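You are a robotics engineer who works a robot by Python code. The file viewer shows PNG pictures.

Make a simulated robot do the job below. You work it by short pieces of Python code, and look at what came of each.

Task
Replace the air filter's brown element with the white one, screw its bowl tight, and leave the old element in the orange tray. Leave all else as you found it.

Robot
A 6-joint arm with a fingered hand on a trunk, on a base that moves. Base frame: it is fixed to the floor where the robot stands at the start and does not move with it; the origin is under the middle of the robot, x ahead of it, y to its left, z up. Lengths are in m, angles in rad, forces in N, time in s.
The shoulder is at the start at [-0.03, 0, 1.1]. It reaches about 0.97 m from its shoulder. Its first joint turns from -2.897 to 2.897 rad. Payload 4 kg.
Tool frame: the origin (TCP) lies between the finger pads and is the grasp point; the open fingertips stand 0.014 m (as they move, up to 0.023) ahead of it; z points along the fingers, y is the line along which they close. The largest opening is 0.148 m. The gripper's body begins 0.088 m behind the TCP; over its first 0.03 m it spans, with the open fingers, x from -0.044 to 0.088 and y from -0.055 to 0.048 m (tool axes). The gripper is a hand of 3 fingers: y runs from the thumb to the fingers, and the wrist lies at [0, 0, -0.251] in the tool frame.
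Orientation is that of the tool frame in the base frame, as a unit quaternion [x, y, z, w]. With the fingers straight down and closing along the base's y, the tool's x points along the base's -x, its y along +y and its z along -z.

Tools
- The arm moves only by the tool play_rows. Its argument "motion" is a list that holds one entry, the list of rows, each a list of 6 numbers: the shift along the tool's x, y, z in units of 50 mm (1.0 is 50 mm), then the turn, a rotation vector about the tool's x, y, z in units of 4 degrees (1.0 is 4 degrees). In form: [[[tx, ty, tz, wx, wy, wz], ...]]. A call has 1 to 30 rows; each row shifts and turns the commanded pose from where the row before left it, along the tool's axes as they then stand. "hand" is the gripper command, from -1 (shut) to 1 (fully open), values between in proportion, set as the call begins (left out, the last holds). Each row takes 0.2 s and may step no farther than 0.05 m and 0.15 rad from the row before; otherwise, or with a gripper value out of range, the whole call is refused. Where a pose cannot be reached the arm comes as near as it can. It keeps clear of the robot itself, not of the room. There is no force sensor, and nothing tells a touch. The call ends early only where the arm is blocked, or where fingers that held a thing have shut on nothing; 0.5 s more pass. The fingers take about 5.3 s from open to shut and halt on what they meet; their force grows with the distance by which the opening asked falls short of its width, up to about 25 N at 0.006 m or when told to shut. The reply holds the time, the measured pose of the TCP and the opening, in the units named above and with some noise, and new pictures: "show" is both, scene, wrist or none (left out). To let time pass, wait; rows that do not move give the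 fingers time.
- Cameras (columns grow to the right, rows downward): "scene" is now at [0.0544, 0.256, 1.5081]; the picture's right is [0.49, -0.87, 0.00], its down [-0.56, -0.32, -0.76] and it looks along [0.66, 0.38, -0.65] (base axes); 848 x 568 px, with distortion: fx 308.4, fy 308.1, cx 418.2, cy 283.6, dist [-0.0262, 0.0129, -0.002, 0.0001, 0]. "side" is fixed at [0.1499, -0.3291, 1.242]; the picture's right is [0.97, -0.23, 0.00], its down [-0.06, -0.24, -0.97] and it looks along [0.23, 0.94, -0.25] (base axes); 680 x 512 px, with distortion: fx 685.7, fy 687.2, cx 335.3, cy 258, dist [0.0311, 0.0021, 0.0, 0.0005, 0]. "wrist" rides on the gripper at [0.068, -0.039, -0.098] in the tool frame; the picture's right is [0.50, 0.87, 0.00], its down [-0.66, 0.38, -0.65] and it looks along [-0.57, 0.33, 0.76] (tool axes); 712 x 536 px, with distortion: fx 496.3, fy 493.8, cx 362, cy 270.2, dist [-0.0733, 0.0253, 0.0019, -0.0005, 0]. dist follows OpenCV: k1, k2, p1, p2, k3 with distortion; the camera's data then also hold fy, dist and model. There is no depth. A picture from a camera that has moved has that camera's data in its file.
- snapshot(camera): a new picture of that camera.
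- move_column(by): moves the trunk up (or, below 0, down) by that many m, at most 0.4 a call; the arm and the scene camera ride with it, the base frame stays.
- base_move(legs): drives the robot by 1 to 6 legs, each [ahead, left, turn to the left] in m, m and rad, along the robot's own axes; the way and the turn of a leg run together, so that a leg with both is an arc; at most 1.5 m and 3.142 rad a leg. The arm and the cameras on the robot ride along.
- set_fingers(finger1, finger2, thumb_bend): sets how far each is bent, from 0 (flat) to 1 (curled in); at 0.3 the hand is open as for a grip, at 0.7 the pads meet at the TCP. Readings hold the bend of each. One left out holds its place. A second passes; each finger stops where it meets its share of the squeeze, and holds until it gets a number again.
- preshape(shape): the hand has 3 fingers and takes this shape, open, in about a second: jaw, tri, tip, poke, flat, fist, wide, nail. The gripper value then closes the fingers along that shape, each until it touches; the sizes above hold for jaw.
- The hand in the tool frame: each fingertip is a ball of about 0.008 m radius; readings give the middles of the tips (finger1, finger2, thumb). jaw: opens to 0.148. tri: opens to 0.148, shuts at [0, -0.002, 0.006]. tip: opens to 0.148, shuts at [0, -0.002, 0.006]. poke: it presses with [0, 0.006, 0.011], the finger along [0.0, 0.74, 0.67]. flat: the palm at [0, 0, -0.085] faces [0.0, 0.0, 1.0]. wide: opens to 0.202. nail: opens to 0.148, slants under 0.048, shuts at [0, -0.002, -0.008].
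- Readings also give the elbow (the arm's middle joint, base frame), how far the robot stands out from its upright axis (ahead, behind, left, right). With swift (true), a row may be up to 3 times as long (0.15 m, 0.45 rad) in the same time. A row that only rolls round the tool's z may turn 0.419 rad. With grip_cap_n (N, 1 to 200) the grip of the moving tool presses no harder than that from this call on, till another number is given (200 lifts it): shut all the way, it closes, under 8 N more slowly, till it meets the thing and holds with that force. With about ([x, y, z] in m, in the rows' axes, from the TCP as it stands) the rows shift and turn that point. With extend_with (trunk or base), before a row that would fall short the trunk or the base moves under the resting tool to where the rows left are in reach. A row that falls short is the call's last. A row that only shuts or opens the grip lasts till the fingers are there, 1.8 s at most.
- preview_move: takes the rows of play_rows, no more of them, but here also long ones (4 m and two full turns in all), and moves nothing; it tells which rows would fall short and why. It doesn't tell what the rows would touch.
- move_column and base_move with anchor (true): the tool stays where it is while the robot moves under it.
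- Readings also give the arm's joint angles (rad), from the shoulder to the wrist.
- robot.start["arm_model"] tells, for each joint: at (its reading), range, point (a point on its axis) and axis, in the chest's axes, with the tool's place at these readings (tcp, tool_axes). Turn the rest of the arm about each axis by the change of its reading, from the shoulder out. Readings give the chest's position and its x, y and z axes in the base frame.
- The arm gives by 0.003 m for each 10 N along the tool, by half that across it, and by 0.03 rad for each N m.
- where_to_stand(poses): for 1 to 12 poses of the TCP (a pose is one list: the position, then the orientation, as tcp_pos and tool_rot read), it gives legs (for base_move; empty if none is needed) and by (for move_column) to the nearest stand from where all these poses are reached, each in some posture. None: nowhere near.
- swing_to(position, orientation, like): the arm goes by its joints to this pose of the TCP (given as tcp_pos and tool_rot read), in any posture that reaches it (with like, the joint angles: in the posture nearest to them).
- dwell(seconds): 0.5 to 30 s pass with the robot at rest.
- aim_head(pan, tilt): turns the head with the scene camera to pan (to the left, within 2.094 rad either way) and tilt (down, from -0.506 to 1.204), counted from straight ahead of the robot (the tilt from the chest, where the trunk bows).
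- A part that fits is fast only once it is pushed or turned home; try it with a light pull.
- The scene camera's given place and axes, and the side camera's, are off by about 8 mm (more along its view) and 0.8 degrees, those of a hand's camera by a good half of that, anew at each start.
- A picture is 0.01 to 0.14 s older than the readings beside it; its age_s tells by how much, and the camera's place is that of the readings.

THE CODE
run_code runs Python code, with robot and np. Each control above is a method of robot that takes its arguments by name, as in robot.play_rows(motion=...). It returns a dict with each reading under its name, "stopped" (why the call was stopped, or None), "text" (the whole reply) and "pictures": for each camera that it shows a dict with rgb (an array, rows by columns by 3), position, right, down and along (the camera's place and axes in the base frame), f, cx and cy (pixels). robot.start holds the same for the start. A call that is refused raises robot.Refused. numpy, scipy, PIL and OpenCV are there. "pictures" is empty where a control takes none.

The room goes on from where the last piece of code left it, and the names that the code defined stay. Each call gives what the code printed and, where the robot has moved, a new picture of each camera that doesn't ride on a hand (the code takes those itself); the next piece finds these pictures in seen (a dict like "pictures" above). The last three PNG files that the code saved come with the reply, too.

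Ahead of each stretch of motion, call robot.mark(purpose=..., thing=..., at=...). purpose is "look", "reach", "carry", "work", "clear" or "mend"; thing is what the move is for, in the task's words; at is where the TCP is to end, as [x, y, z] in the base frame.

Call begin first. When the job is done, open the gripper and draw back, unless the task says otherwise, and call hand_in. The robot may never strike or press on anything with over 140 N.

Request:
begin()

```text
The code runs in /workdir/runs/start0.
time_s: 0.0
tcp_pos: [0.0556, 0.341, 1.1045]
tool_rot: [0.0, 1.0, 0.0, 0.0]
grip_width: 0.1476
shape: jaw
bend: [0.3, 0.3, 0.3]
fingertips: [[0.0714, 0.0412, 0.0052], [-0.0705, 0.0409, 0.0058], [0.0004, -0.0817, 0.0058]]
joint angles: [-1.438, -0.063, 0.0, 2.066, -0.169, 1.122, -0.059]
elbow: [0.03, 0.0136, 1.472]
trunk travel left (down, up): [-0.252, 0.065]
robot x, y, heading: [-0.0009, 0.0036, -0.002]
stands out: [0.26, 0.292, 0.394, 0.26]
chest position: [-0.0594, 0.0, 1.1049]
chest axes: [[0.9883, 0.0, -0.1527], [0.0, 1.0, 0.0], [0.1527, 0.0, 0.9883]]
head pan, tilt: [0.518, 0.702]
at 0 s; pictures: scene, side
```

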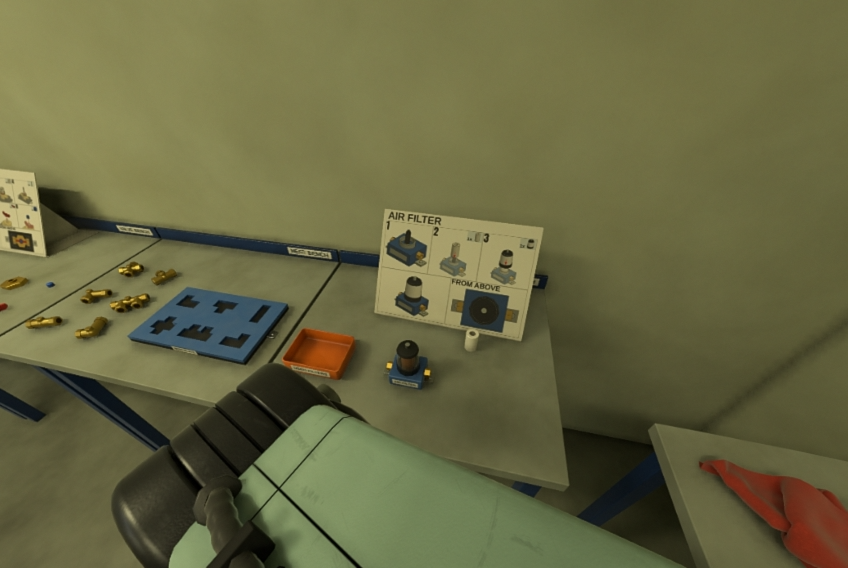

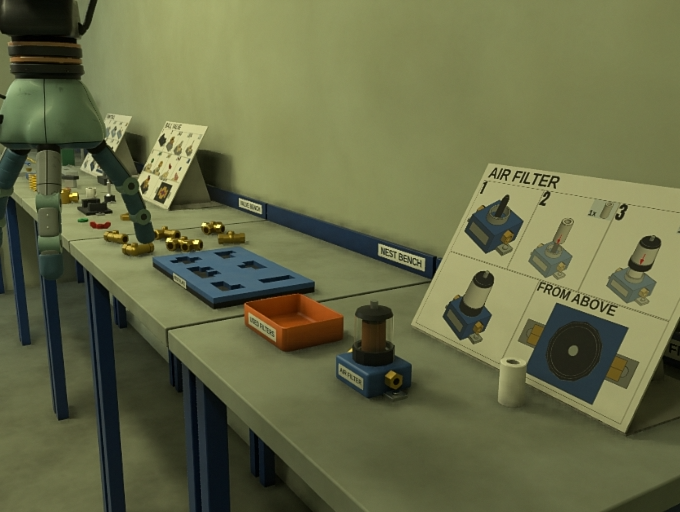

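```python
import cv2, json
from PIL import Image
s=robot.start
for k,v in s.items():
    if k not in('pictures','text'): print(k,v)
for c,p in s['pictures'].items():
    print(c,{k:(v if k!='rgb' else v.shape) for k,v in p.items()})
def crop(p,box,scale,name):
    im=Image.fromarray(p['rgb'] if isinstance(p,dict) else p).crop(box)
    im=im.resize((int(im.width*scale),int(im.height*scale)),Image.LANCZOS); im.save(name)
crop(s['pictures']['scene'],(270,190,570,410),4,'a.png')
crop(s['pictures']['side'],(400,150,680,440),4,'b.png')
crop(s['pictures']['side'],(310,280,430,410),8,'c.png')
```

```text
stopped None
time_s 0.0
tcp_pos [0.0556, 0.341, 1.1045]
tool_rot [0.0, 1.0, 0.0, 0.0]
grip_width 0.1476
shape jaw
bend [0.3, 0.3, 0.3]
fingertips [[0.0714, 0.0412, 0.0052], [-0.0705, 0.0409, 0.0058], [0.0004, -0.0817, 0.0058]]
joint angles [-1.438, -0.063, 0.0, 2.066, -0.169, 1.122, -0.059]
elbow [0.03, 0.0136, 1.472]
trunk travel left (down, up) [-0.252, 0.065]
robot x, y, heading [-0.0009, 0.0036, -0.002]
stands out [0.26, 0.292, 0.394, 0.26]
chest position [-0.0594, 0.0, 1.1049]
chest axes [[0.9883, 0.0, -0.1527], [0.0, 1.0, 0.0], [0.1527, 0.0, 0.9883]]
head pan, tilt [0.518, 0.702]
arm_model {'at': [-1.43867, -0.06248, 0.0, 2.06699, -0.1693, 1.12242, -0.05952], 'range': [[-2.86234, 2.86234], [-1.46608, 2.05949], [0.0, 0.0], [0.03491, 2.56563], [-2.86234, 2.86234], [-2.00713, 2.00713], [-3.00197, 3.00197]], 'point': [[0.03, 0.0, -0.1675], [0.03, 0.0, 0.0], [0.0291, -0.007, 0.1121], [0.0319, 0.0144, 0.376], [0.0472, 0.1297, 0.3641], [0.0753, 0.3411, 0.2653], [0.0861, 0.3411, 0.1961]], 'axis': [[0.0, 0.0, -1.0], [-0.9913, 0.1318, 0.0], [0.0, 0.0, 0.0], [-0.9913, 0.1318, 0.0], [0.1196, 0.8995, -0.4202], [-0.9864, 0.0597, -0.1528], [0.1531, 0.0, -0.9882]], 'slides': [False, False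, False, False, False, False, False], 'tcp': [0.1137, 0.3411, 0.0176], 'tool_axes': [[-0.9882, 0.0003, -0.1531], [0.0003, 1.0, 0.0], [0.1531, 0.0, -0.9882]]}
scene {'position': array([0.0544, 0.256 , 1.5081]), 'right': array([ 0.4948, -0.869 ,  0.    ]), 'down': array([-0.5611, -0.3195, -0.7636]), 'along': array([ 0.6636,  0.3779, -0.6457]), 'f': 308.4, 'cx': 418.2, 'cy': 283.6, 'fy': 308.1, 'dist': array([-0.0262,  0.0129, -0.002 ,  0.0001,  0.    ]), 'model': 'radial', 'age_s': 0.097, 'rgb': (568, 848, 3)}
wrist {'position': array([-0.0127,  0.3022,  1.202 ]), 'right': array([-5.006e-01,  8.657e-01, -7.000e-04]), 'down': array([0.6541, 0.3789, 0.6548]), 'along': array([ 0.5671,  0.3272, -0.7558]), 'f': 496.3, 'cx': 362.0, 'cy': 270.2, 'fy': 493.8, 'dist': array([-0.0733,  0.0253,  0.0019, -0.0005,  0.    ]), 'model': 'radial', 'age_s': 0.12, 'rgb': (536, 712, 3)}
side {'position': array([ 0.1499, -0.3291,  1.242 ]), 'right': array([ 0.9722, -0.234 ,  0.    ]), 'down': array([-0.0581, -0.2412, -0.9687]), 'along': array([ 0.2267,  0.9418, -0.2481]), 'f': 685.7, 'cx': 335.3, 'cy': 258.0, 'fy': 687.2, 'dist': array([0.0311, 0.0021, 0.    , 0.0005, 0.    ]), 'model': 'radial', 'age_s': 0.123, 'rgb': (512, 680, 3)}
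at 0 s; pictures: a.png, b.png, c.png
```

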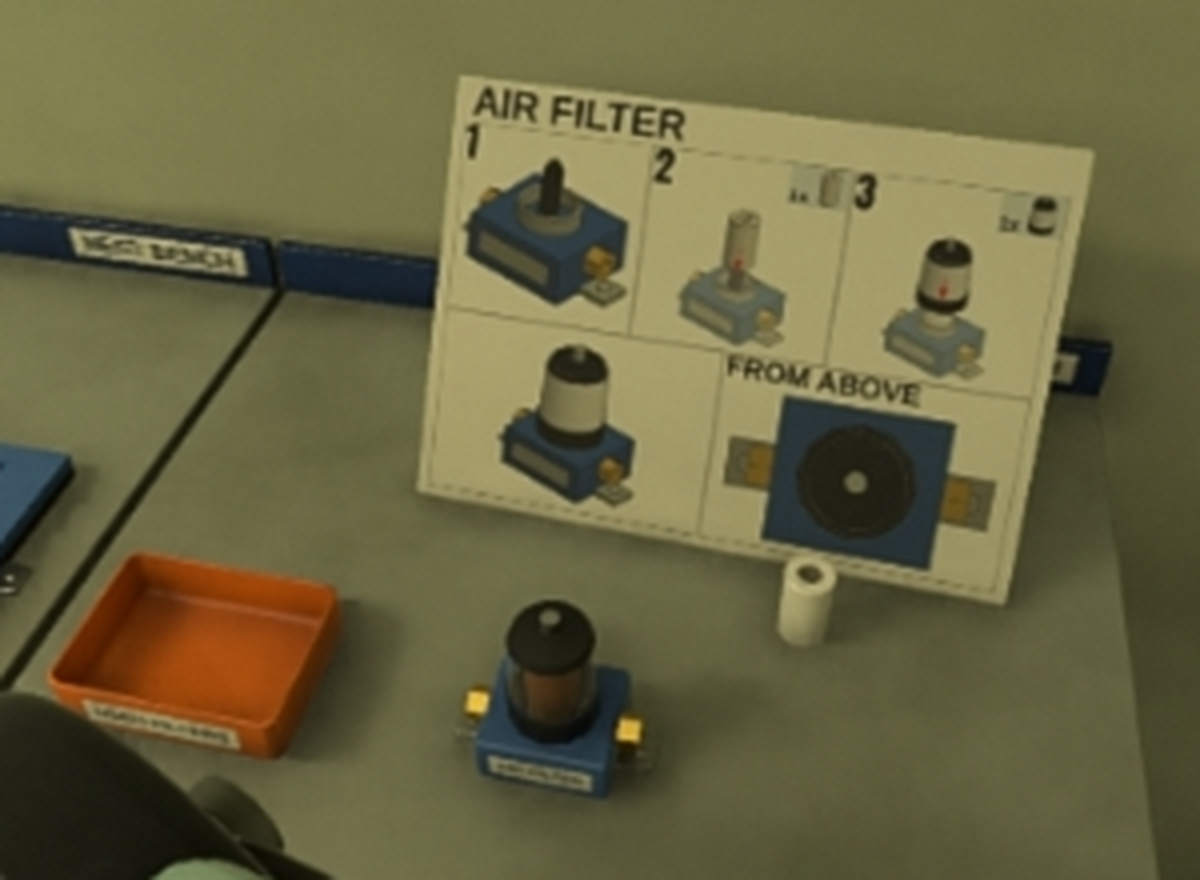

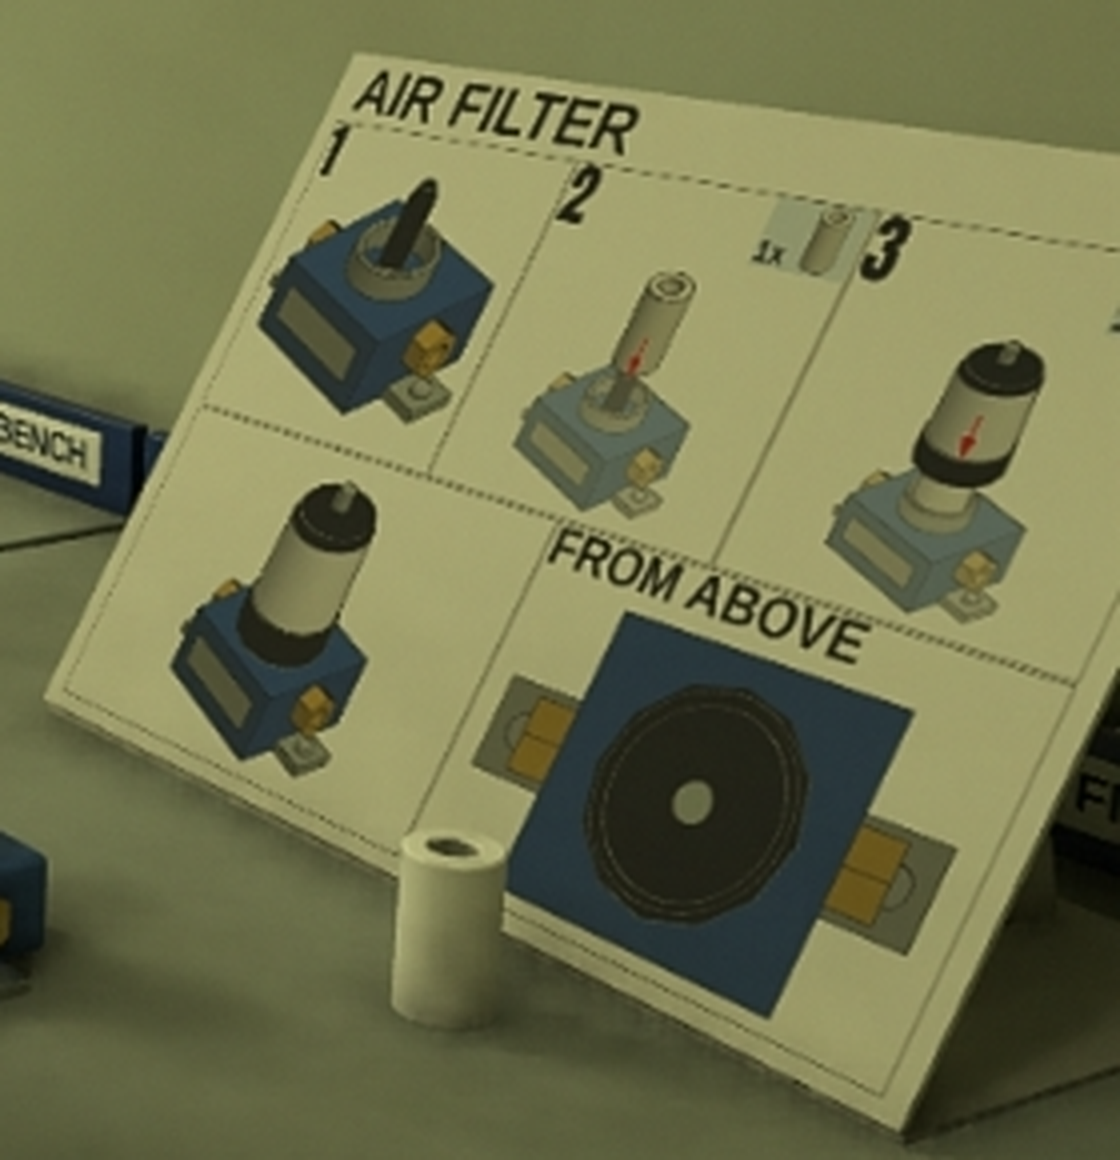

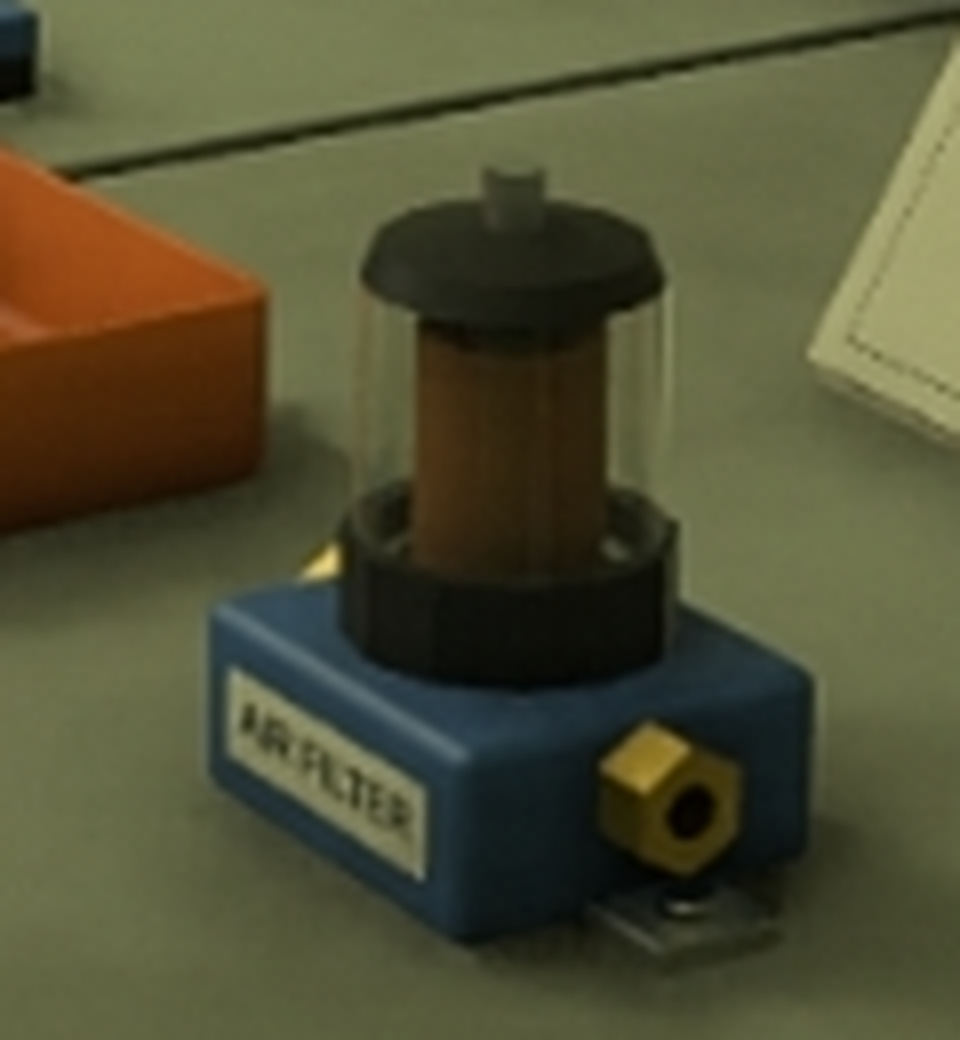

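```python
from scipy.spatial.transform import Rotation as Rot
from scipy.optimize import least_squares
np.set_printoptions(precision=4,suppress=True)
def K(p): return np.array([[p['f'],0,p['cx']],[0,p.get('fy',p['f']),p['cy']],[0,0,1.]])
def Rc(p): return np.array([p['right'],p['down'],p['along']]).T
def ray(p,uv):
    n=cv2.undistortPoints(np.array([[uv]],float),K(p),np.array(p['dist'],float))[0,0]
    d=Rc(p)@np.array([n[0],n[1],1]); return np.array(p['position']),d/np.linalg.norm(d)
def proj(p,X):
    X=np.atleast_2d(np.array(X,float)); c=(X-p['position'])@Rc(p)
    return cv2.projectPoints(c,np.zeros(3),np.zeros(3),K(p),np.array(p['dist'],float))[0][:,0]
def tri(*obs):
    A=np.zeros((3,3));b=np.zeros(3);rs=[]
    for p,uv in obs:
        o,d=ray(p,uv);M=np.eye(3)-np.outer(d,d);A+=M;b+=M@o;rs.append((o,M))
    X=np.linalg.solve(A,b);return X,[round(float(np.linalg.norm(M@(X-o))),4) for o,M in rs]
def onz(p,uv,z):
    o,d=ray(p,uv);return o+d*(z-o[2])/d[2]
sc=s['pictures']['scene'];sd=s['pictures']['side'];wr=s['pictures']['wrist']
A=lambda x,y:(270+x/4-.5,190+y/4-.5)
B=lambda x,y:(400+x/4-.5,150+y/4-.5)
C=lambda x,y:(310+x/8-.5,280+y/8-.5)
print('nub',tri((sc,A(550,617)),(sd,C(514,172))))
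print('white top',tri((sc,A(810,574)),(sd,B(452,847))))
print('sign TL',tri((sc,A(460,76)),(sd,B(355,54))))
print('sign BL',tri((sc,A(418,490)),(sd,B(46,697))))
print('sign BR',tri((sc,A(1005,603)),(sd,B(905,1130))))
print('block near bottom right',tri((sc,A(606,797)),(sd,C(466,940))))
print('block near top right',tri((sc,A(610,762)),(sd,C(466,760))))
print('block near top left',tri((sc,A(476,742)),(sd,C(212,608))))
print('tray',tri((sc,A(52,680)),(sd,(244,302))),tri((sc,A(274,728)),(sd,(283,327))),tri((sc,A(338,590)),(sd,(343,316))),tri((sc,A(135,553)),(sd,(298,293))))
Image.fromarray(wr['rgb']).save('w.png')
crop(sd,(230,270,560,430),4,'b.png')
```

```text
nub (array([0.4063, 0.4894, 0.97  ]), [0.0089, 0.0089])
white top (array([0.556 , 0.3915, 0.9115]), [0.0082, 0.0082])
sign TL (array([0.6671, 0.7148, 1.1197]), [0.0098, 0.0098])
sign BL (array([0.5294, 0.6797, 0.8624]), [0.01, 0.01])
sign BR (array([0.639 , 0.2804, 0.8634]), [0.007, 0.007])
block near bottom right (array([0.3855, 0.4417, 0.8579]), [0.0085, 0.0085])
block near top right (array([0.3867, 0.441 , 0.8901]), [0.0105, 0.0105])
block near top left (array([0.3626, 0.5151, 0.8875]), [0.0095, 0.0095])
tray (array([0.2661, 0.7536, 0.8955]), [0.0111, 0.0111]) (array([0.3073, 0.6164, 0.8969]), [0.0099, 0.0099]) (array([0.4068, 0.6496, 0.8954]), [0.0102, 0.0102]) (array([0.3625, 0.7835, 0.8962]), [0.0121, 0.0121])
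at 0 s; pictures: w.png, b.png
```

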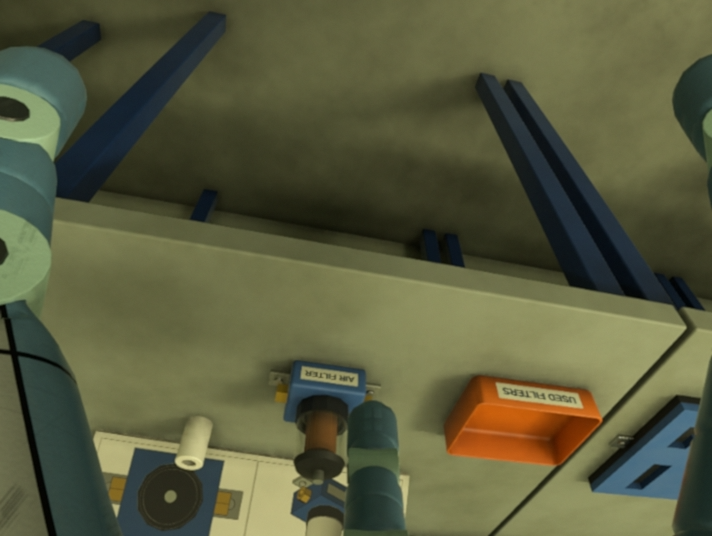

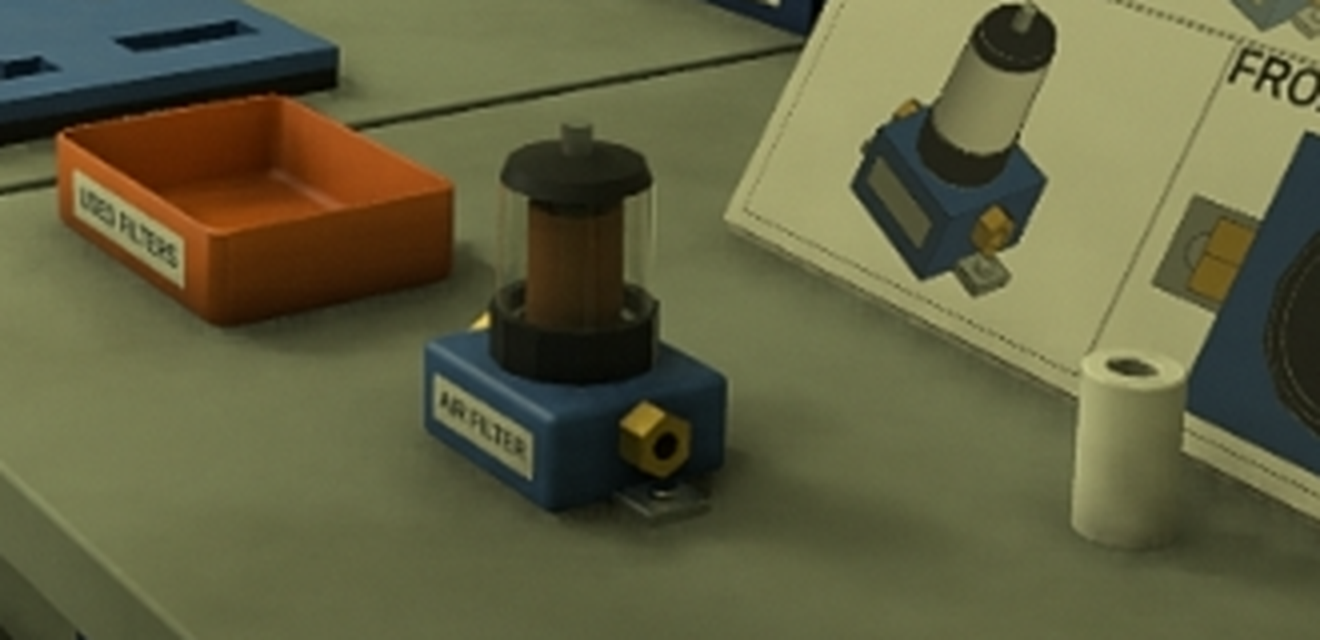

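```python
crop(wr,(80,340,420,536),4,'a.png')
crop(wr,(420,290,712,500),4,'b.png')
crop(sd,(0,0,200,300),4,'c.png')
```

```text
at 0 s; pictures: a.png, b.png, c.png
```

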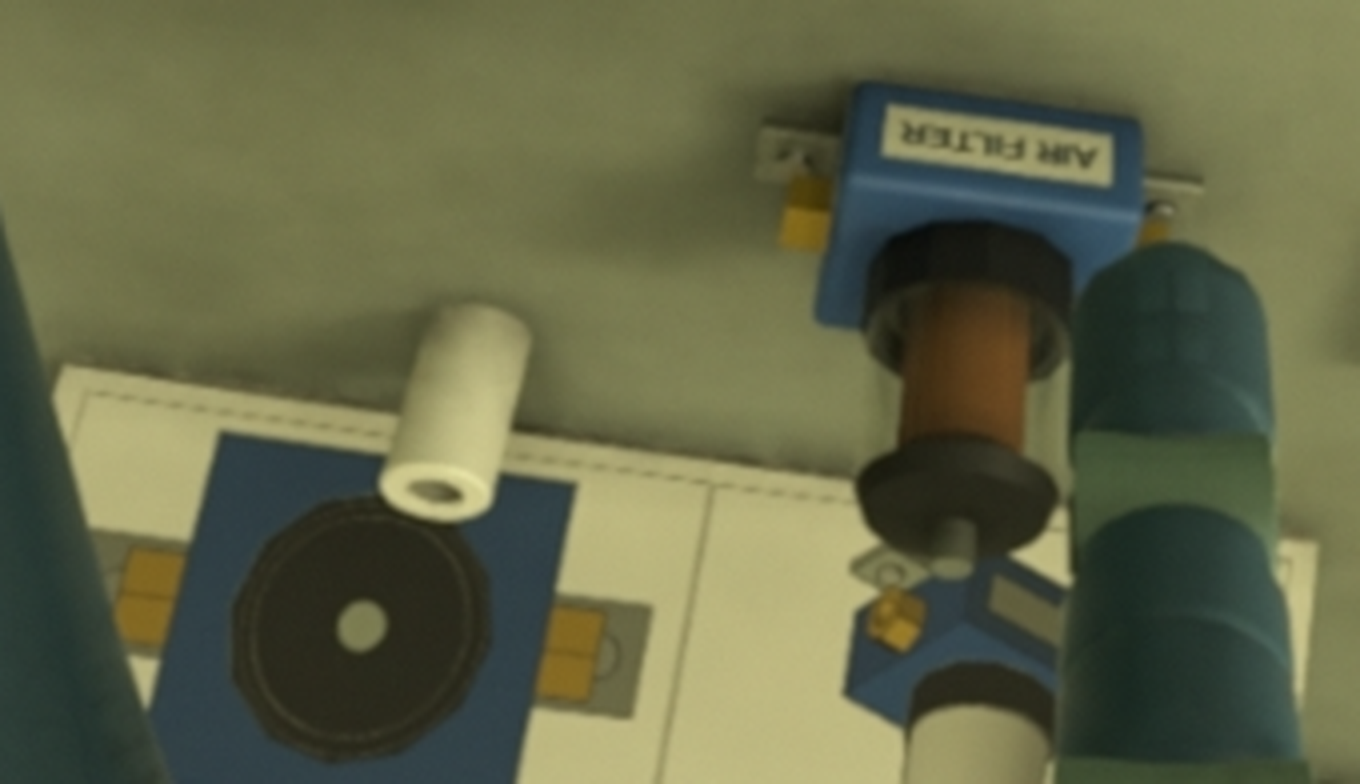

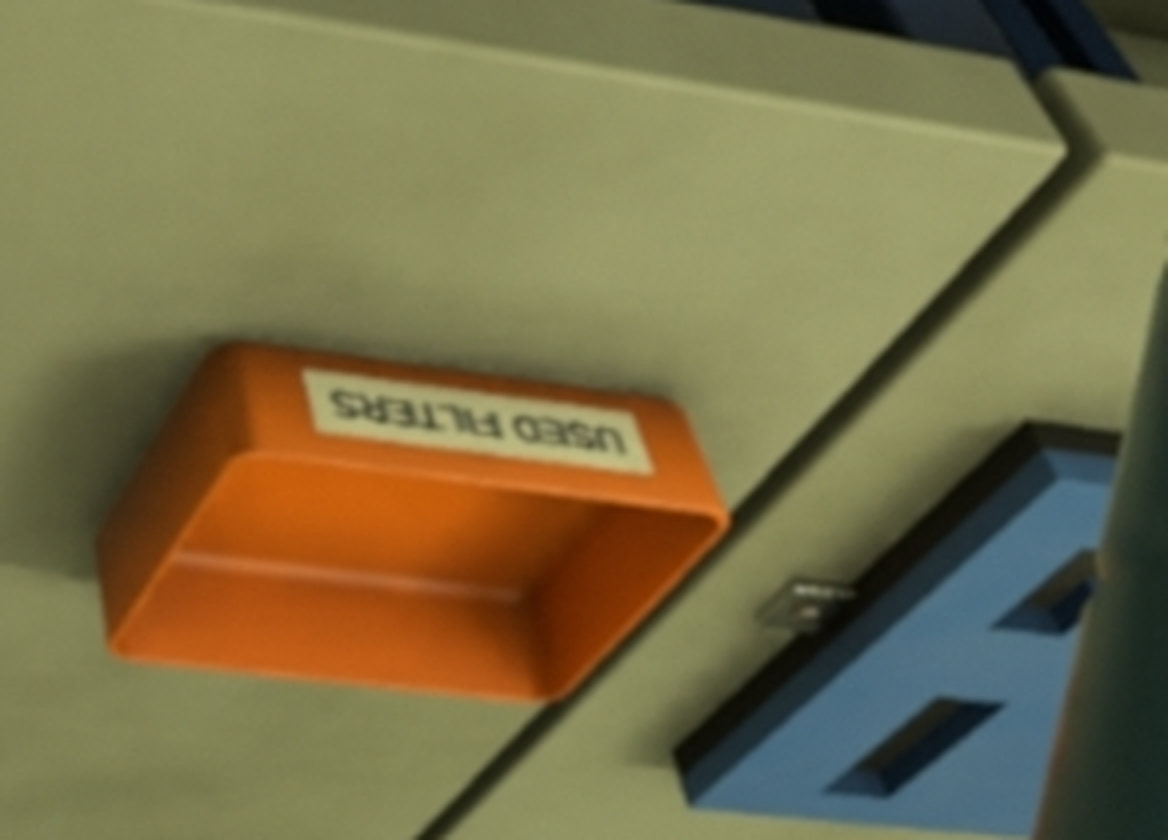

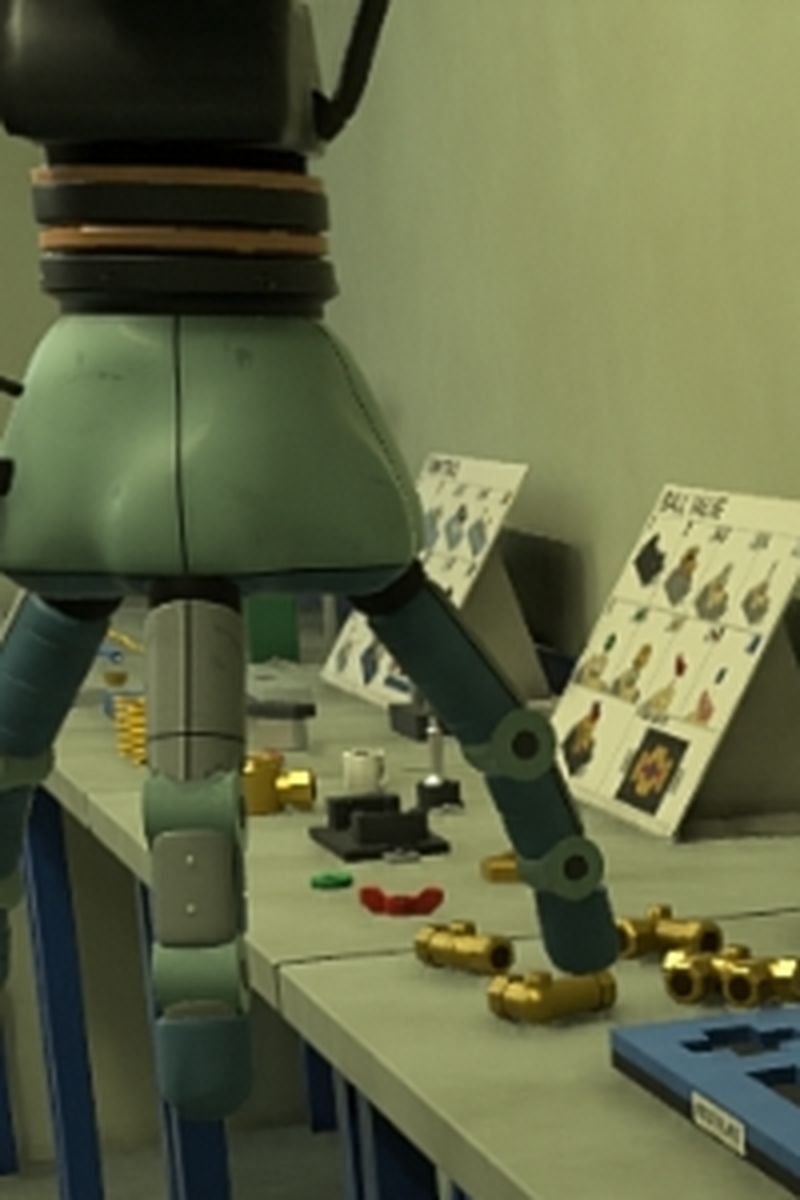

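```python
WA=lambda x,y:(80+x/4-.5,340+y/4-.5)
WB=lambda x,y:(420+x/4-.5,290+y/4-.5)
SB=lambda x,y:(230+x/4-.5,270+y/4-.5)
SC=lambda x,y:(x/4-.5,y/4-.5)
OBS=[] # (name, cam, pic, uv, sigma)
def ob(n,cam,p,uv,sg=0.6): OBS.append((n,cam,{k:v for k,v in p.items() if k!='rgb'},np.array(uv,float),sg))
def ob3(n,a=None,b=None,c=None,sg=0.6):
    if a: ob(n,'scene',sc,a,sg)
    if b: ob(n,'side',sd,b,sg)
    if c: ob(n,'wrist',wr,c,sg)
ob3('nub',A(550,617),C(514,172),WA(950,568))
ob3('white',A(810,574),B(452,847),WA(436,490))
ob3('sTL',A(460,76),B(355,54))
ob3('sBL',A(418,490),B(46,697),WA(1319,542))
ob3('sBR',A(1005,603),B(905,1130),WA(64,366))
ob3('sdot',A(855,482),B(692,802),WA(362,626))
ob3('sq1',A(785,396),B(626,612))
ob3('sq2',A(955,423),B(914,712))
ob3('sq3',A(928,568),B(768,1018),WA(220,433))
ob3('t1',A(52,680),SB(58,135),WB(727,518),1.2)
ob3('t2',A(274,728),SB(215,236),WB(238,456),1.2)
ob3('t3',A(338,590),SB(453,182),WB(112,655),1.2)
ob3('t4',A(135,553),SB(277,95),WB(555,700),1.2)
ob3('l1',None,C(228,668),WA(1112,187))
ob3('l2',None,C(426,790),WA(880,155))
ob3('l3',None,C(426,882),WA(888,103))
ob3('l4',None,C(228,752),WA(1113,135))
ob3('u1',None,SB(75,170),WB(655,474))
ob3('u2',None,SB(184,238),WB(319,431))
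ob3('u3',None,SB(184,290),WB(303,369))
ob3('bc',None,(167,331),WB(1067,152),1.0)
ob3('plate',(288,304),SB(339,47),WB(690,805),1.0)
FIX={}
def toolR(r): return Rot.from_quat(r['tool_rot']).as_matrix()
def tips(r): return np.array(r['tcp_pos'])+np.array(r['fingertips'])@toolR(r).T
print(proj(sd,tips(s))*4)
def corr(p,e):
    R=Rc(p); U,_,Vt=np.linalg.svd(R); R=U@Vt
    R2=R@Rot.from_rotvec(e[3:]).as_matrix()
    q=dict(p);q['position']=np.array(p['position'])+R@e[:3];q['right'],q['down'],q['along']=R2.T
    return q
cams=['scene','side','wrist']
SIG={'scene':np.array([.005,.005,.008,.009,.009,.009]),'side':np.array([.005,.005,.008,.009,.009,.009]),'wrist':np.array([.003,.003,.004,.005,.005,.005])}
def BA(extra=None,verbose=True):
    global E,P
    names=sorted({o[0] for o in OBS}-set(FIX))
    X0=[tri(*[(o[2],o[3]) for o in OBS if o[0]==n])[0] for n in names]
    def un(x):
        E={c:x[6*i:6*i+6] for i,c in enumerate(cams)};P=dict(zip(names,x[18:].reshape(-1,3)));P.update(FIX);return E,P
    def f(x):
        E,P=un(x);r=[]
        for n,c,p,uv,sg in OBS: r+=list((proj(corr(p,E[c]),P[n])[0]-uv)/sg)
        for c in cams: r+=list(E[c]/SIG[c])
        if extra: r+=extra(P)
        return np.array(r)
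    o=least_squares(f,np.r_[np.zeros(18),np.ravel(X0)],x_scale=0.001,loss='soft_l1',f_scale=2)
    E,P=un(o.x);cov=np.linalg.inv(o.jac.T@o.jac);sd_=np.sqrt(np.diag(cov))
    if verbose:
        for i,c in enumerate(cams):print(c,E[c],sd_[6*i:6*i+6])
        for i,n in enumerate(names):print(n,P[n],sd_[18+3*i:21+3*i])
        r=f(o.x)
        print('big',[(ob_[0],ob_[1],np.round(r[2*i:2*i+2],1)) for i,ob_ in enumerate(OBS) if np.abs(r[2*i:2*i+2]).max()>1.8],'cost',o.cost)
def ex(P): return [(P['sBL'][2]-P['sBR'][2])/.0005,(P['sq1'][2]-P['sq2'][2])/.0005,(P['l1'][2]-P['l2'][2])/.0005,(P['u1'][2]-P['u2'][2])/.0005]
BA(ex)
print(proj(corr(sd,E['side']),tips(s))*4)
print(proj(wr,tips(s)),proj(corr(wr,E['wrist']),tips(s)))
```

```text
[[ -13.4793  933.7192]
 [ 596.955   908.8108]
 [ 227.191  1043.639 ]]
scene [-0.0002  0.0006 -0.0098  0.0008 -0.0121 -0.0002] [0.0038 0.004  0.0045 0.0059 0.0055 0.0044]
side [ 0.0004 -0.0051  0.0006  0.0086  0.0059  0.0022] [0.0041 0.0042 0.0068 0.0041 0.005  0.0045]
wrist [-0.0003 -0.001   0.004   0.0026 -0.0031 -0.0012] [0.0028 0.0027 0.004  0.0043 0.0044 0.0035]
bc [0.1394 0.7682 0.8639] [0.0047 0.0107 0.0074]
l1 [0.3615 0.5108 0.8884] [0.0054 0.0052 0.0058]
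l2 [0.3796 0.4532 0.8885] [0.0055 0.0047 0.0058]
l3 [0.3795 0.4535 0.8722] [0.0055 0.0047 0.006 ]
l4 [0.3613 0.5108 0.8723] [0.0055 0.0053 0.006 ]
nub [0.4054 0.493  0.9776] [0.0057 0.0049 0.0051]
plate [0.4168 0.9208 0.8854] [0.008  0.0131 0.0074]
sBL [0.5313 0.6901 0.8674] [0.008  0.0081 0.0067]
sBR [0.6413 0.2865 0.8674] [0.0085 0.0044 0.0067]
sTL [0.6744 0.7281 1.1254] [0.0101 0.0091 0.0052]
sdot [0.6415 0.3998 0.923 ] [0.0085 0.005  0.0062]
sq1 [0.6515 0.4606 0.9663] [0.0088 0.0056 0.0058]
sq2 [0.6818 0.3521 0.9663] [0.009  0.0048 0.0058]
sq3 [0.6321 0.3385 0.8789] [0.0084 0.0046 0.0065]
t1 [0.2645 0.7606 0.9031] [0.0056 0.0096 0.0066]
t2 [0.3066 0.6237 0.9032] [0.0055 0.0069 0.0061]
t3 [0.4055 0.6568 0.9037] [0.0067 0.0076 0.0064]
t4 [0.3626 0.7939 0.9026] [0.0068 0.0102 0.0068]
u1 [0.2682 0.7406 0.8937] [0.0053 0.0086 0.0061]
u2 [0.2981 0.6464 0.8938] [0.0054 0.0071 0.0061]
u3 [0.2977 0.6455 0.8741] [0.0053 0.0071 0.0063]
white [0.5567 0.3968 0.9165] [0.0074 0.0047 0.0059]
big [] cost 8.906276757501335
[[ -36.7078  981.5496]
 [ 577.3356  954.1425]
 [ 204.884  1094.9607]]
[[693.4179  89.4365]
 [360.859  413.6218]
 [ 30.6055  87.6665]] [[710.0436  88.6443]
 [363.1308 420.8365]
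 [ 21.9533  86.6075]]
at 0 s; pictures: none, as the robot has not moved
```

```python
R0=Rot.from_quat([0,1,0,0])
def down(a): return R0*Rot.from_rotvec([0,0,a])   # a: roll about tool z (positive = clockwise from above)
q=list(down(0).as_quat())
poses=[[.405,.493,.945]+q,[.405,.493,1.06]+q,[.557,.397,.905]+q,[.557,.397,1.0]+q,[.335,.709,.905]+q,[.335,.709,1.0]+q,[.40,.34,.91]+q]
print(robot.where_to_stand(poses=poses)['text'])
for p in poses: print(p[:3],robot.where_to_stand(poses=[p])['text'])
csc=corr(sc,E['scene']);csd=corr(sd,E['side']);cwr=corr(wr,E['wrist'])
print('edge',onz(csc,(568,486),.863),onz(csc,(547,292),.863),onz(csd,(358,511),.863),onz(cwr,(60,222),.863))
print('other table',onz(csc,(656,424),.863),onz(csc,(706,566),.863))
print('legs',onz(cwr,(487,76),0),onz(cwr,(515,83),0),onz(cwr,(217,15),0),onz(cwr,(92,24),0))
```

```text
legs: [[0.075, 0.225, 0.0]]
by: 0.0
[0.405, 0.493, 0.945] legs: [[0.075, 0.075, 0.0]]
by: 0.0
[0.405, 0.493, 1.06] legs: [[0.075, 0.15, 0.0]]
by: 0.0
[0.557, 0.397, 0.905] legs: [[0.075, 0.15, 0.0]]
by: 0.0
[0.557, 0.397, 1.0] legs: [[0.075, 0.225, 0.0]]
by: 0.0
[0.335, 0.709, 0.905] legs: [[0.075, 0.225, 0.0]]
by: 0.0
[0.335, 0.709, 1.0] legs: [[0.075, 0.225, 0.0]]
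by: 0.0
[0.4, 0.34, 0.91] legs: []
by: 0.0
edge [0.3458 0.1115 0.863 ] [0.8772 0.2691 0.863 ] [0.3076 0.2198 0.863 ] [0.321  0.1986 0.863 ]
other table [ 0.5597 -0.0298  0.863 ] [ 0.3394 -0.093   0.863 ]
legs [0.1966 0.7647 0.    ] [0.1749 0.8344 0.    ] [0.3899 0.1528 0.    ] [ 0.5473 -0.094   0.    ]
at 0 s; pictures: scene, side
```

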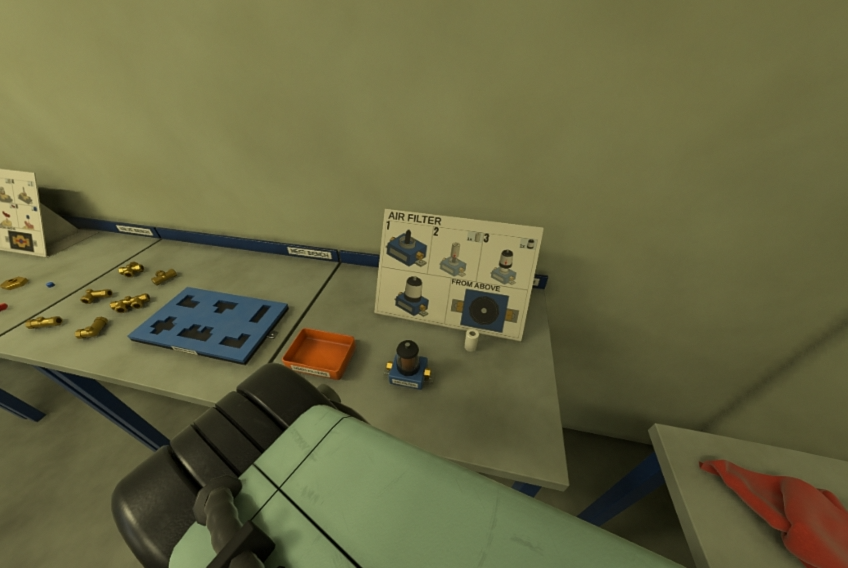

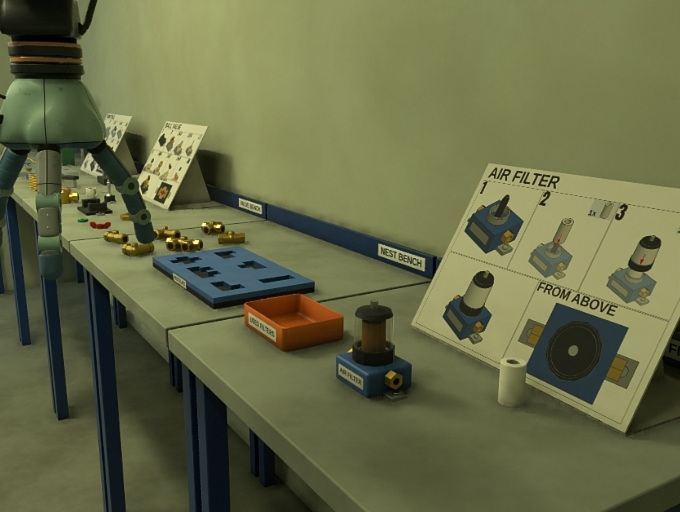

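```python
AM=s['arm_model']
def fk(q):
    p=np.array(AM['tcp']);R=np.array(AM['tool_axes']).T
    for i in range(6,-1,-1):
        a=np.array(AM['axis'][i])
        if not a.any(): continue
        Ri=Rot.from_rotvec(a/np.linalg.norm(a)*(q[i]-AM['at'][i])).as_matrix();o=np.array(AM['point'][i])
        p=o+Ri@(p-o);R=Ri@R
    return p,R
def ik(pos,R,cp,cR,q0):
    pc=cR.T@(np.array(pos)-cp);Rt=cR.T@R.as_matrix()
    def f(q):
        p,Rr=fk(q);return np.r_[p-pc,0.3*Rot.from_matrix(Rr.T@Rt).as_rotvec(),q[2]]
    o=least_squares(f,q0);return o.x,round(o.cost,6)
cR=np.array(s['chest axes']).T
for b in [(0,0.32),(0.02,0.30)]:
    cp=np.array(s['chest position'])+[b[0],b[1],0]
    print(b)
    for p in poses+[[.557,.397,1.05]]: print(p[:3],ik(p[:3],down(0),cp,cR,np.array([-.4,.2,0,1.7,0,1.2,0])))
```

```text
(0, 0.32)
[0.405, 0.493, 0.945] (array([-0.3949,  0.3205,  0.    ,  1.9134, -0.0847,  0.768 , -1.1192]), np.float64(0.0))
[0.405, 0.493, 1.06] (array([-0.4105,  0.1612,  0.    ,  1.7786, -0.0699,  1.0622, -1.1306]), np.float64(0.0))
[0.557, 0.397, 0.905] (array([-0.134 ,  0.644 ,  0.    ,  1.4268, -0.0257,  0.9191, -1.4229]), np.float64(0.0))
[0.557, 0.397, 1.0] (array([-0.1375,  0.5267,  0.    ,  1.3458, -0.0233,  1.1174, -1.4248]), np.float64(0.0))
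[0.335, 0.709, 0.905] (array([-0.8353,  0.5607,  0.    ,  1.6859, -0.1589,  0.7981, -0.6302]), np.float64(0.0))
[0.335, 0.709, 1.0] (array([-0.8561,  0.4255, -0.    ,  1.6105, -0.1368,  1.009 , -0.6474]), np.float64(0.0))
[0.4, 0.34, 0.91] (array([-0.0482,  0.3019,  0.    ,  2.067 , -0.0127,  0.6197, -1.513 ]), np.float64(0.0))
[0.557, 0.397, 1.05] (array([-0.1393,  0.4847, -0.    ,  1.2705, -0.0225,  1.2347, -1.4257]), np.float64(0.0))
(0.02, 0.3)
[0.405, 0.493, 0.945] (array([-0.4542,  0.3027, -0.    ,  1.9508, -0.0982,  0.7527, -1.0496]), np.float64(0.0))
[0.405, 0.493, 1.06] (array([-0.4724,  0.1394,  0.    ,  1.8156, -0.0802,  1.0514, -1.0635]), np.float64(0.0))
[0.557, 0.397, 0.905] (array([-0.1741,  0.6052,  0.    ,  1.5056, -0.0344,  0.8802, -1.3769]), np.float64(0.0))
[0.557, 0.397, 1.0] (array([-0.1787,  0.4824,  0.    ,  1.427 , -0.0308,  1.0816, -1.3798]), np.float64(0.0))
[0.335, 0.709, 0.905] (array([-0.8886,  0.5703,  0.    ,  1.6791, -0.1657,  0.8021, -0.5724]), np.float64(0.0))
[0.335, 0.709, 1.0] (array([-0.9103,  0.4358,  0.    ,  1.6036, -0.1427,  1.0124, -0.5903]), np.float64(0.0))
[0.4, 0.34, 0.91] (array([-0.1008,  0.2685,  0.    ,  2.1298, -0.0276,  0.5911, -1.4484]), np.float64(0.0))
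[0.557, 0.397, 1.05] (array([-0.1812,  0.4371, -0.    ,  1.3545, -0.0296,  1.1994, -1.381 ]), np.float64(0.0))
at 0 s; pictures: none, as the robot has not moved
```

```python
LOG=[]
def show(r):
    R=Rot.from_quat(r['tool_rot']);d=(R0.inv()*R);z=R.as_matrix()[:,2]
    a=np.arctan2(d.as_matrix()[1,0],d.as_matrix()[0,0])
    print('t',r['time_s'],'stop',r['stopped'],'tcp',r['tcp_pos'],'roll %.4f'%a,'z',z,'w',r['grip_width'],'bend',r['bend'],'\n   q',r['joint angles'],'tips',r['fingertips'],'chest',r['chest position'])
    LOG.append(r)
robot.mark(purpose='reach',thing="air filter's bowl",at=[0.056,0.661,1.105])
r=robot.base_move(legs=[[0,0.32,0]])
print(r['text']);show(r)
w1=robot.snapshot(camera='wrist');show(w1)
Image.fromarray(w1['pictures']['wrist']['rgb']).save('w.png')
```

```text
time_s: 3.2
tcp_pos: [0.0544, 0.6633, 1.1055]
tool_rot: [0.001, 1.0, -0.001, 0.0]
grip_width: 0.1476
shape: jaw
bend: [0.3, 0.3, 0.3]
fingertips: [[0.0714, 0.0412, 0.0052], [-0.0705, 0.0409, 0.0058], [0.0004, -0.0817, 0.0058]]
joint angles: [-1.438, -0.063, 0.0, 2.066, -0.169, 1.122, -0.059]
elbow: [0.03, 0.3345, 1.4755]
trunk travel left (down, up): [-0.252, 0.065]
robot x, y, heading: [0.0012, 0.3169, -0.002]
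stands out: [0.26, 0.292, 0.395, 0.26]
chest position: [-0.0593, 0.3206, 1.1055]
chest axes: [[0.9883, -0.0017, -0.1527], [0.0016, 1.0, -0.0009], [0.1527, 0.0007, 0.9883]]
head pan, tilt: [0.518, 0.702]
t 3.2 stop None tcp [0.0544, 0.6633, 1.1055] roll 0.0020 z [-0.    -0.002 -1.   ] w 0.1476 bend [0.3, 0.3, 0.3] 
   q [-1.438, -0.063, 0.0, 2.066, -0.169, 1.122, -0.059] tips [[0.0714, 0.0412, 0.0052], [-0.0705, 0.0409, 0.0058], [0.0004, -0.0817, 0.0058]] chest [-0.0593, 0.3206, 1.1055]
Traceback (most recent call last):
  File "code7", line 11, in <module>
    w1=robot.snapshot(camera='wrist');show(w1)
                                      ~~~~^^^^
  File "code7", line 4, in show
    R=Rot.from_quat(r['tool_rot']);d=(R0.inv()*R);z=R.as_matrix()[:,2]
                    ~^^^^^^^^^^^^
KeyError: 'tool_rot'
at 3 s; pictures: scene, side
```

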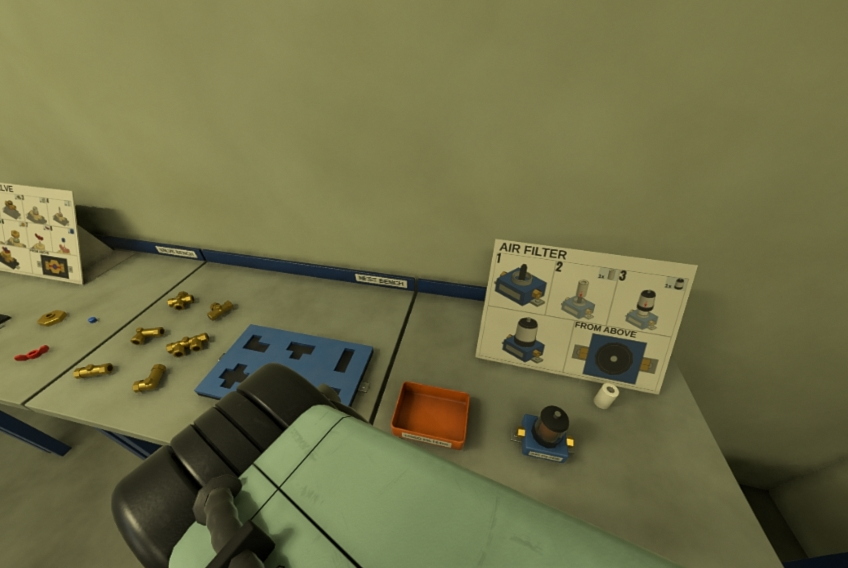

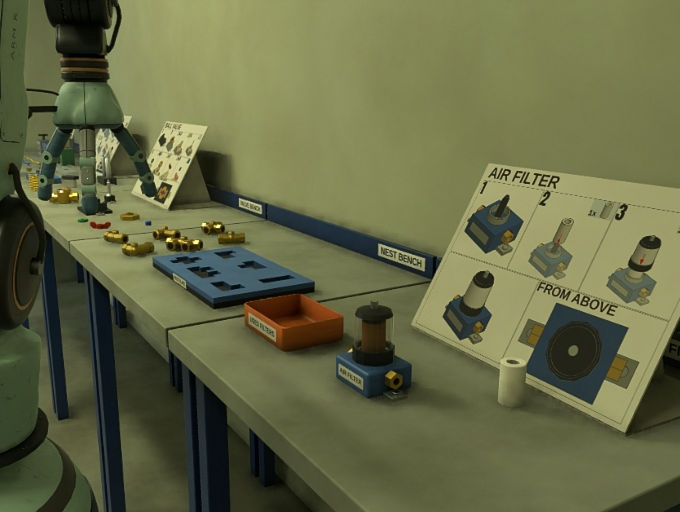

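```python
print(w1.keys(),w1['text'])
w1=w1['pictures']['wrist'];sc1=seen['scene'];sd1=seen['side']
print({k:v for k,v in w1.items() if k!='rgb'})
def snap(c): return robot.snapshot(camera=c)['pictures'][c]
for i in range(4):
    p=snap('wrist');print(p['position'],p['right'],p['along'])
for i in range(3):
    p=snap('scene');print(p['position'],p['right'],p['along'])
crop(w1,(0,0,712,536),2,'w.png')
crop(sc1,(380,230,710,480),4,'a.png')
```

```text
dict_keys(['stopped', 'text', 'taken', 'pictures']) taken
{'position': array([-0.012 ,  0.6235,  1.202 ]), 'right': array([-0.4991,  0.8666, -0.0009]), 'down': array([0.6561, 0.3786, 0.6528]), 'along': array([ 0.566 ,  0.3252, -0.7576]), 'f': 496.3, 'cx': 362.0, 'cy': 270.2, 'fy': 493.8, 'dist': array([-0.0733,  0.0253,  0.0019, -0.0005,  0.    ]), 'model': 'radial', 'age_s': 0.094}
[-0.012   0.6235  1.202 ] [-0.4991  0.8666 -0.0009] [ 0.566   0.3252 -0.7576]
[-0.012   0.6235  1.202 ] [-0.4991  0.8666 -0.0009] [ 0.566   0.3252 -0.7576]
[-0.012   0.6235  1.202 ] [-0.4991  0.8666 -0.0009] [ 0.566   0.3252 -0.7576]
[-0.012   0.6235  1.202 ] [-0.4991  0.8666 -0.0009] [ 0.566   0.3252 -0.7576]
[0.055  0.5772 1.5079] [ 0.4935 -0.8697  0.0008] [ 0.6641  0.3762 -0.6461]
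[0.055  0.5772 1.5079] [ 0.4935 -0.8697  0.0008] [ 0.6641  0.3762 -0.6461]
[0.055  0.5772 1.5079] [ 0.4935 -0.8697  0.0008] [ 0.6641  0.3762 -0.6461]
at 3 s; pictures: w.png, a.png
```

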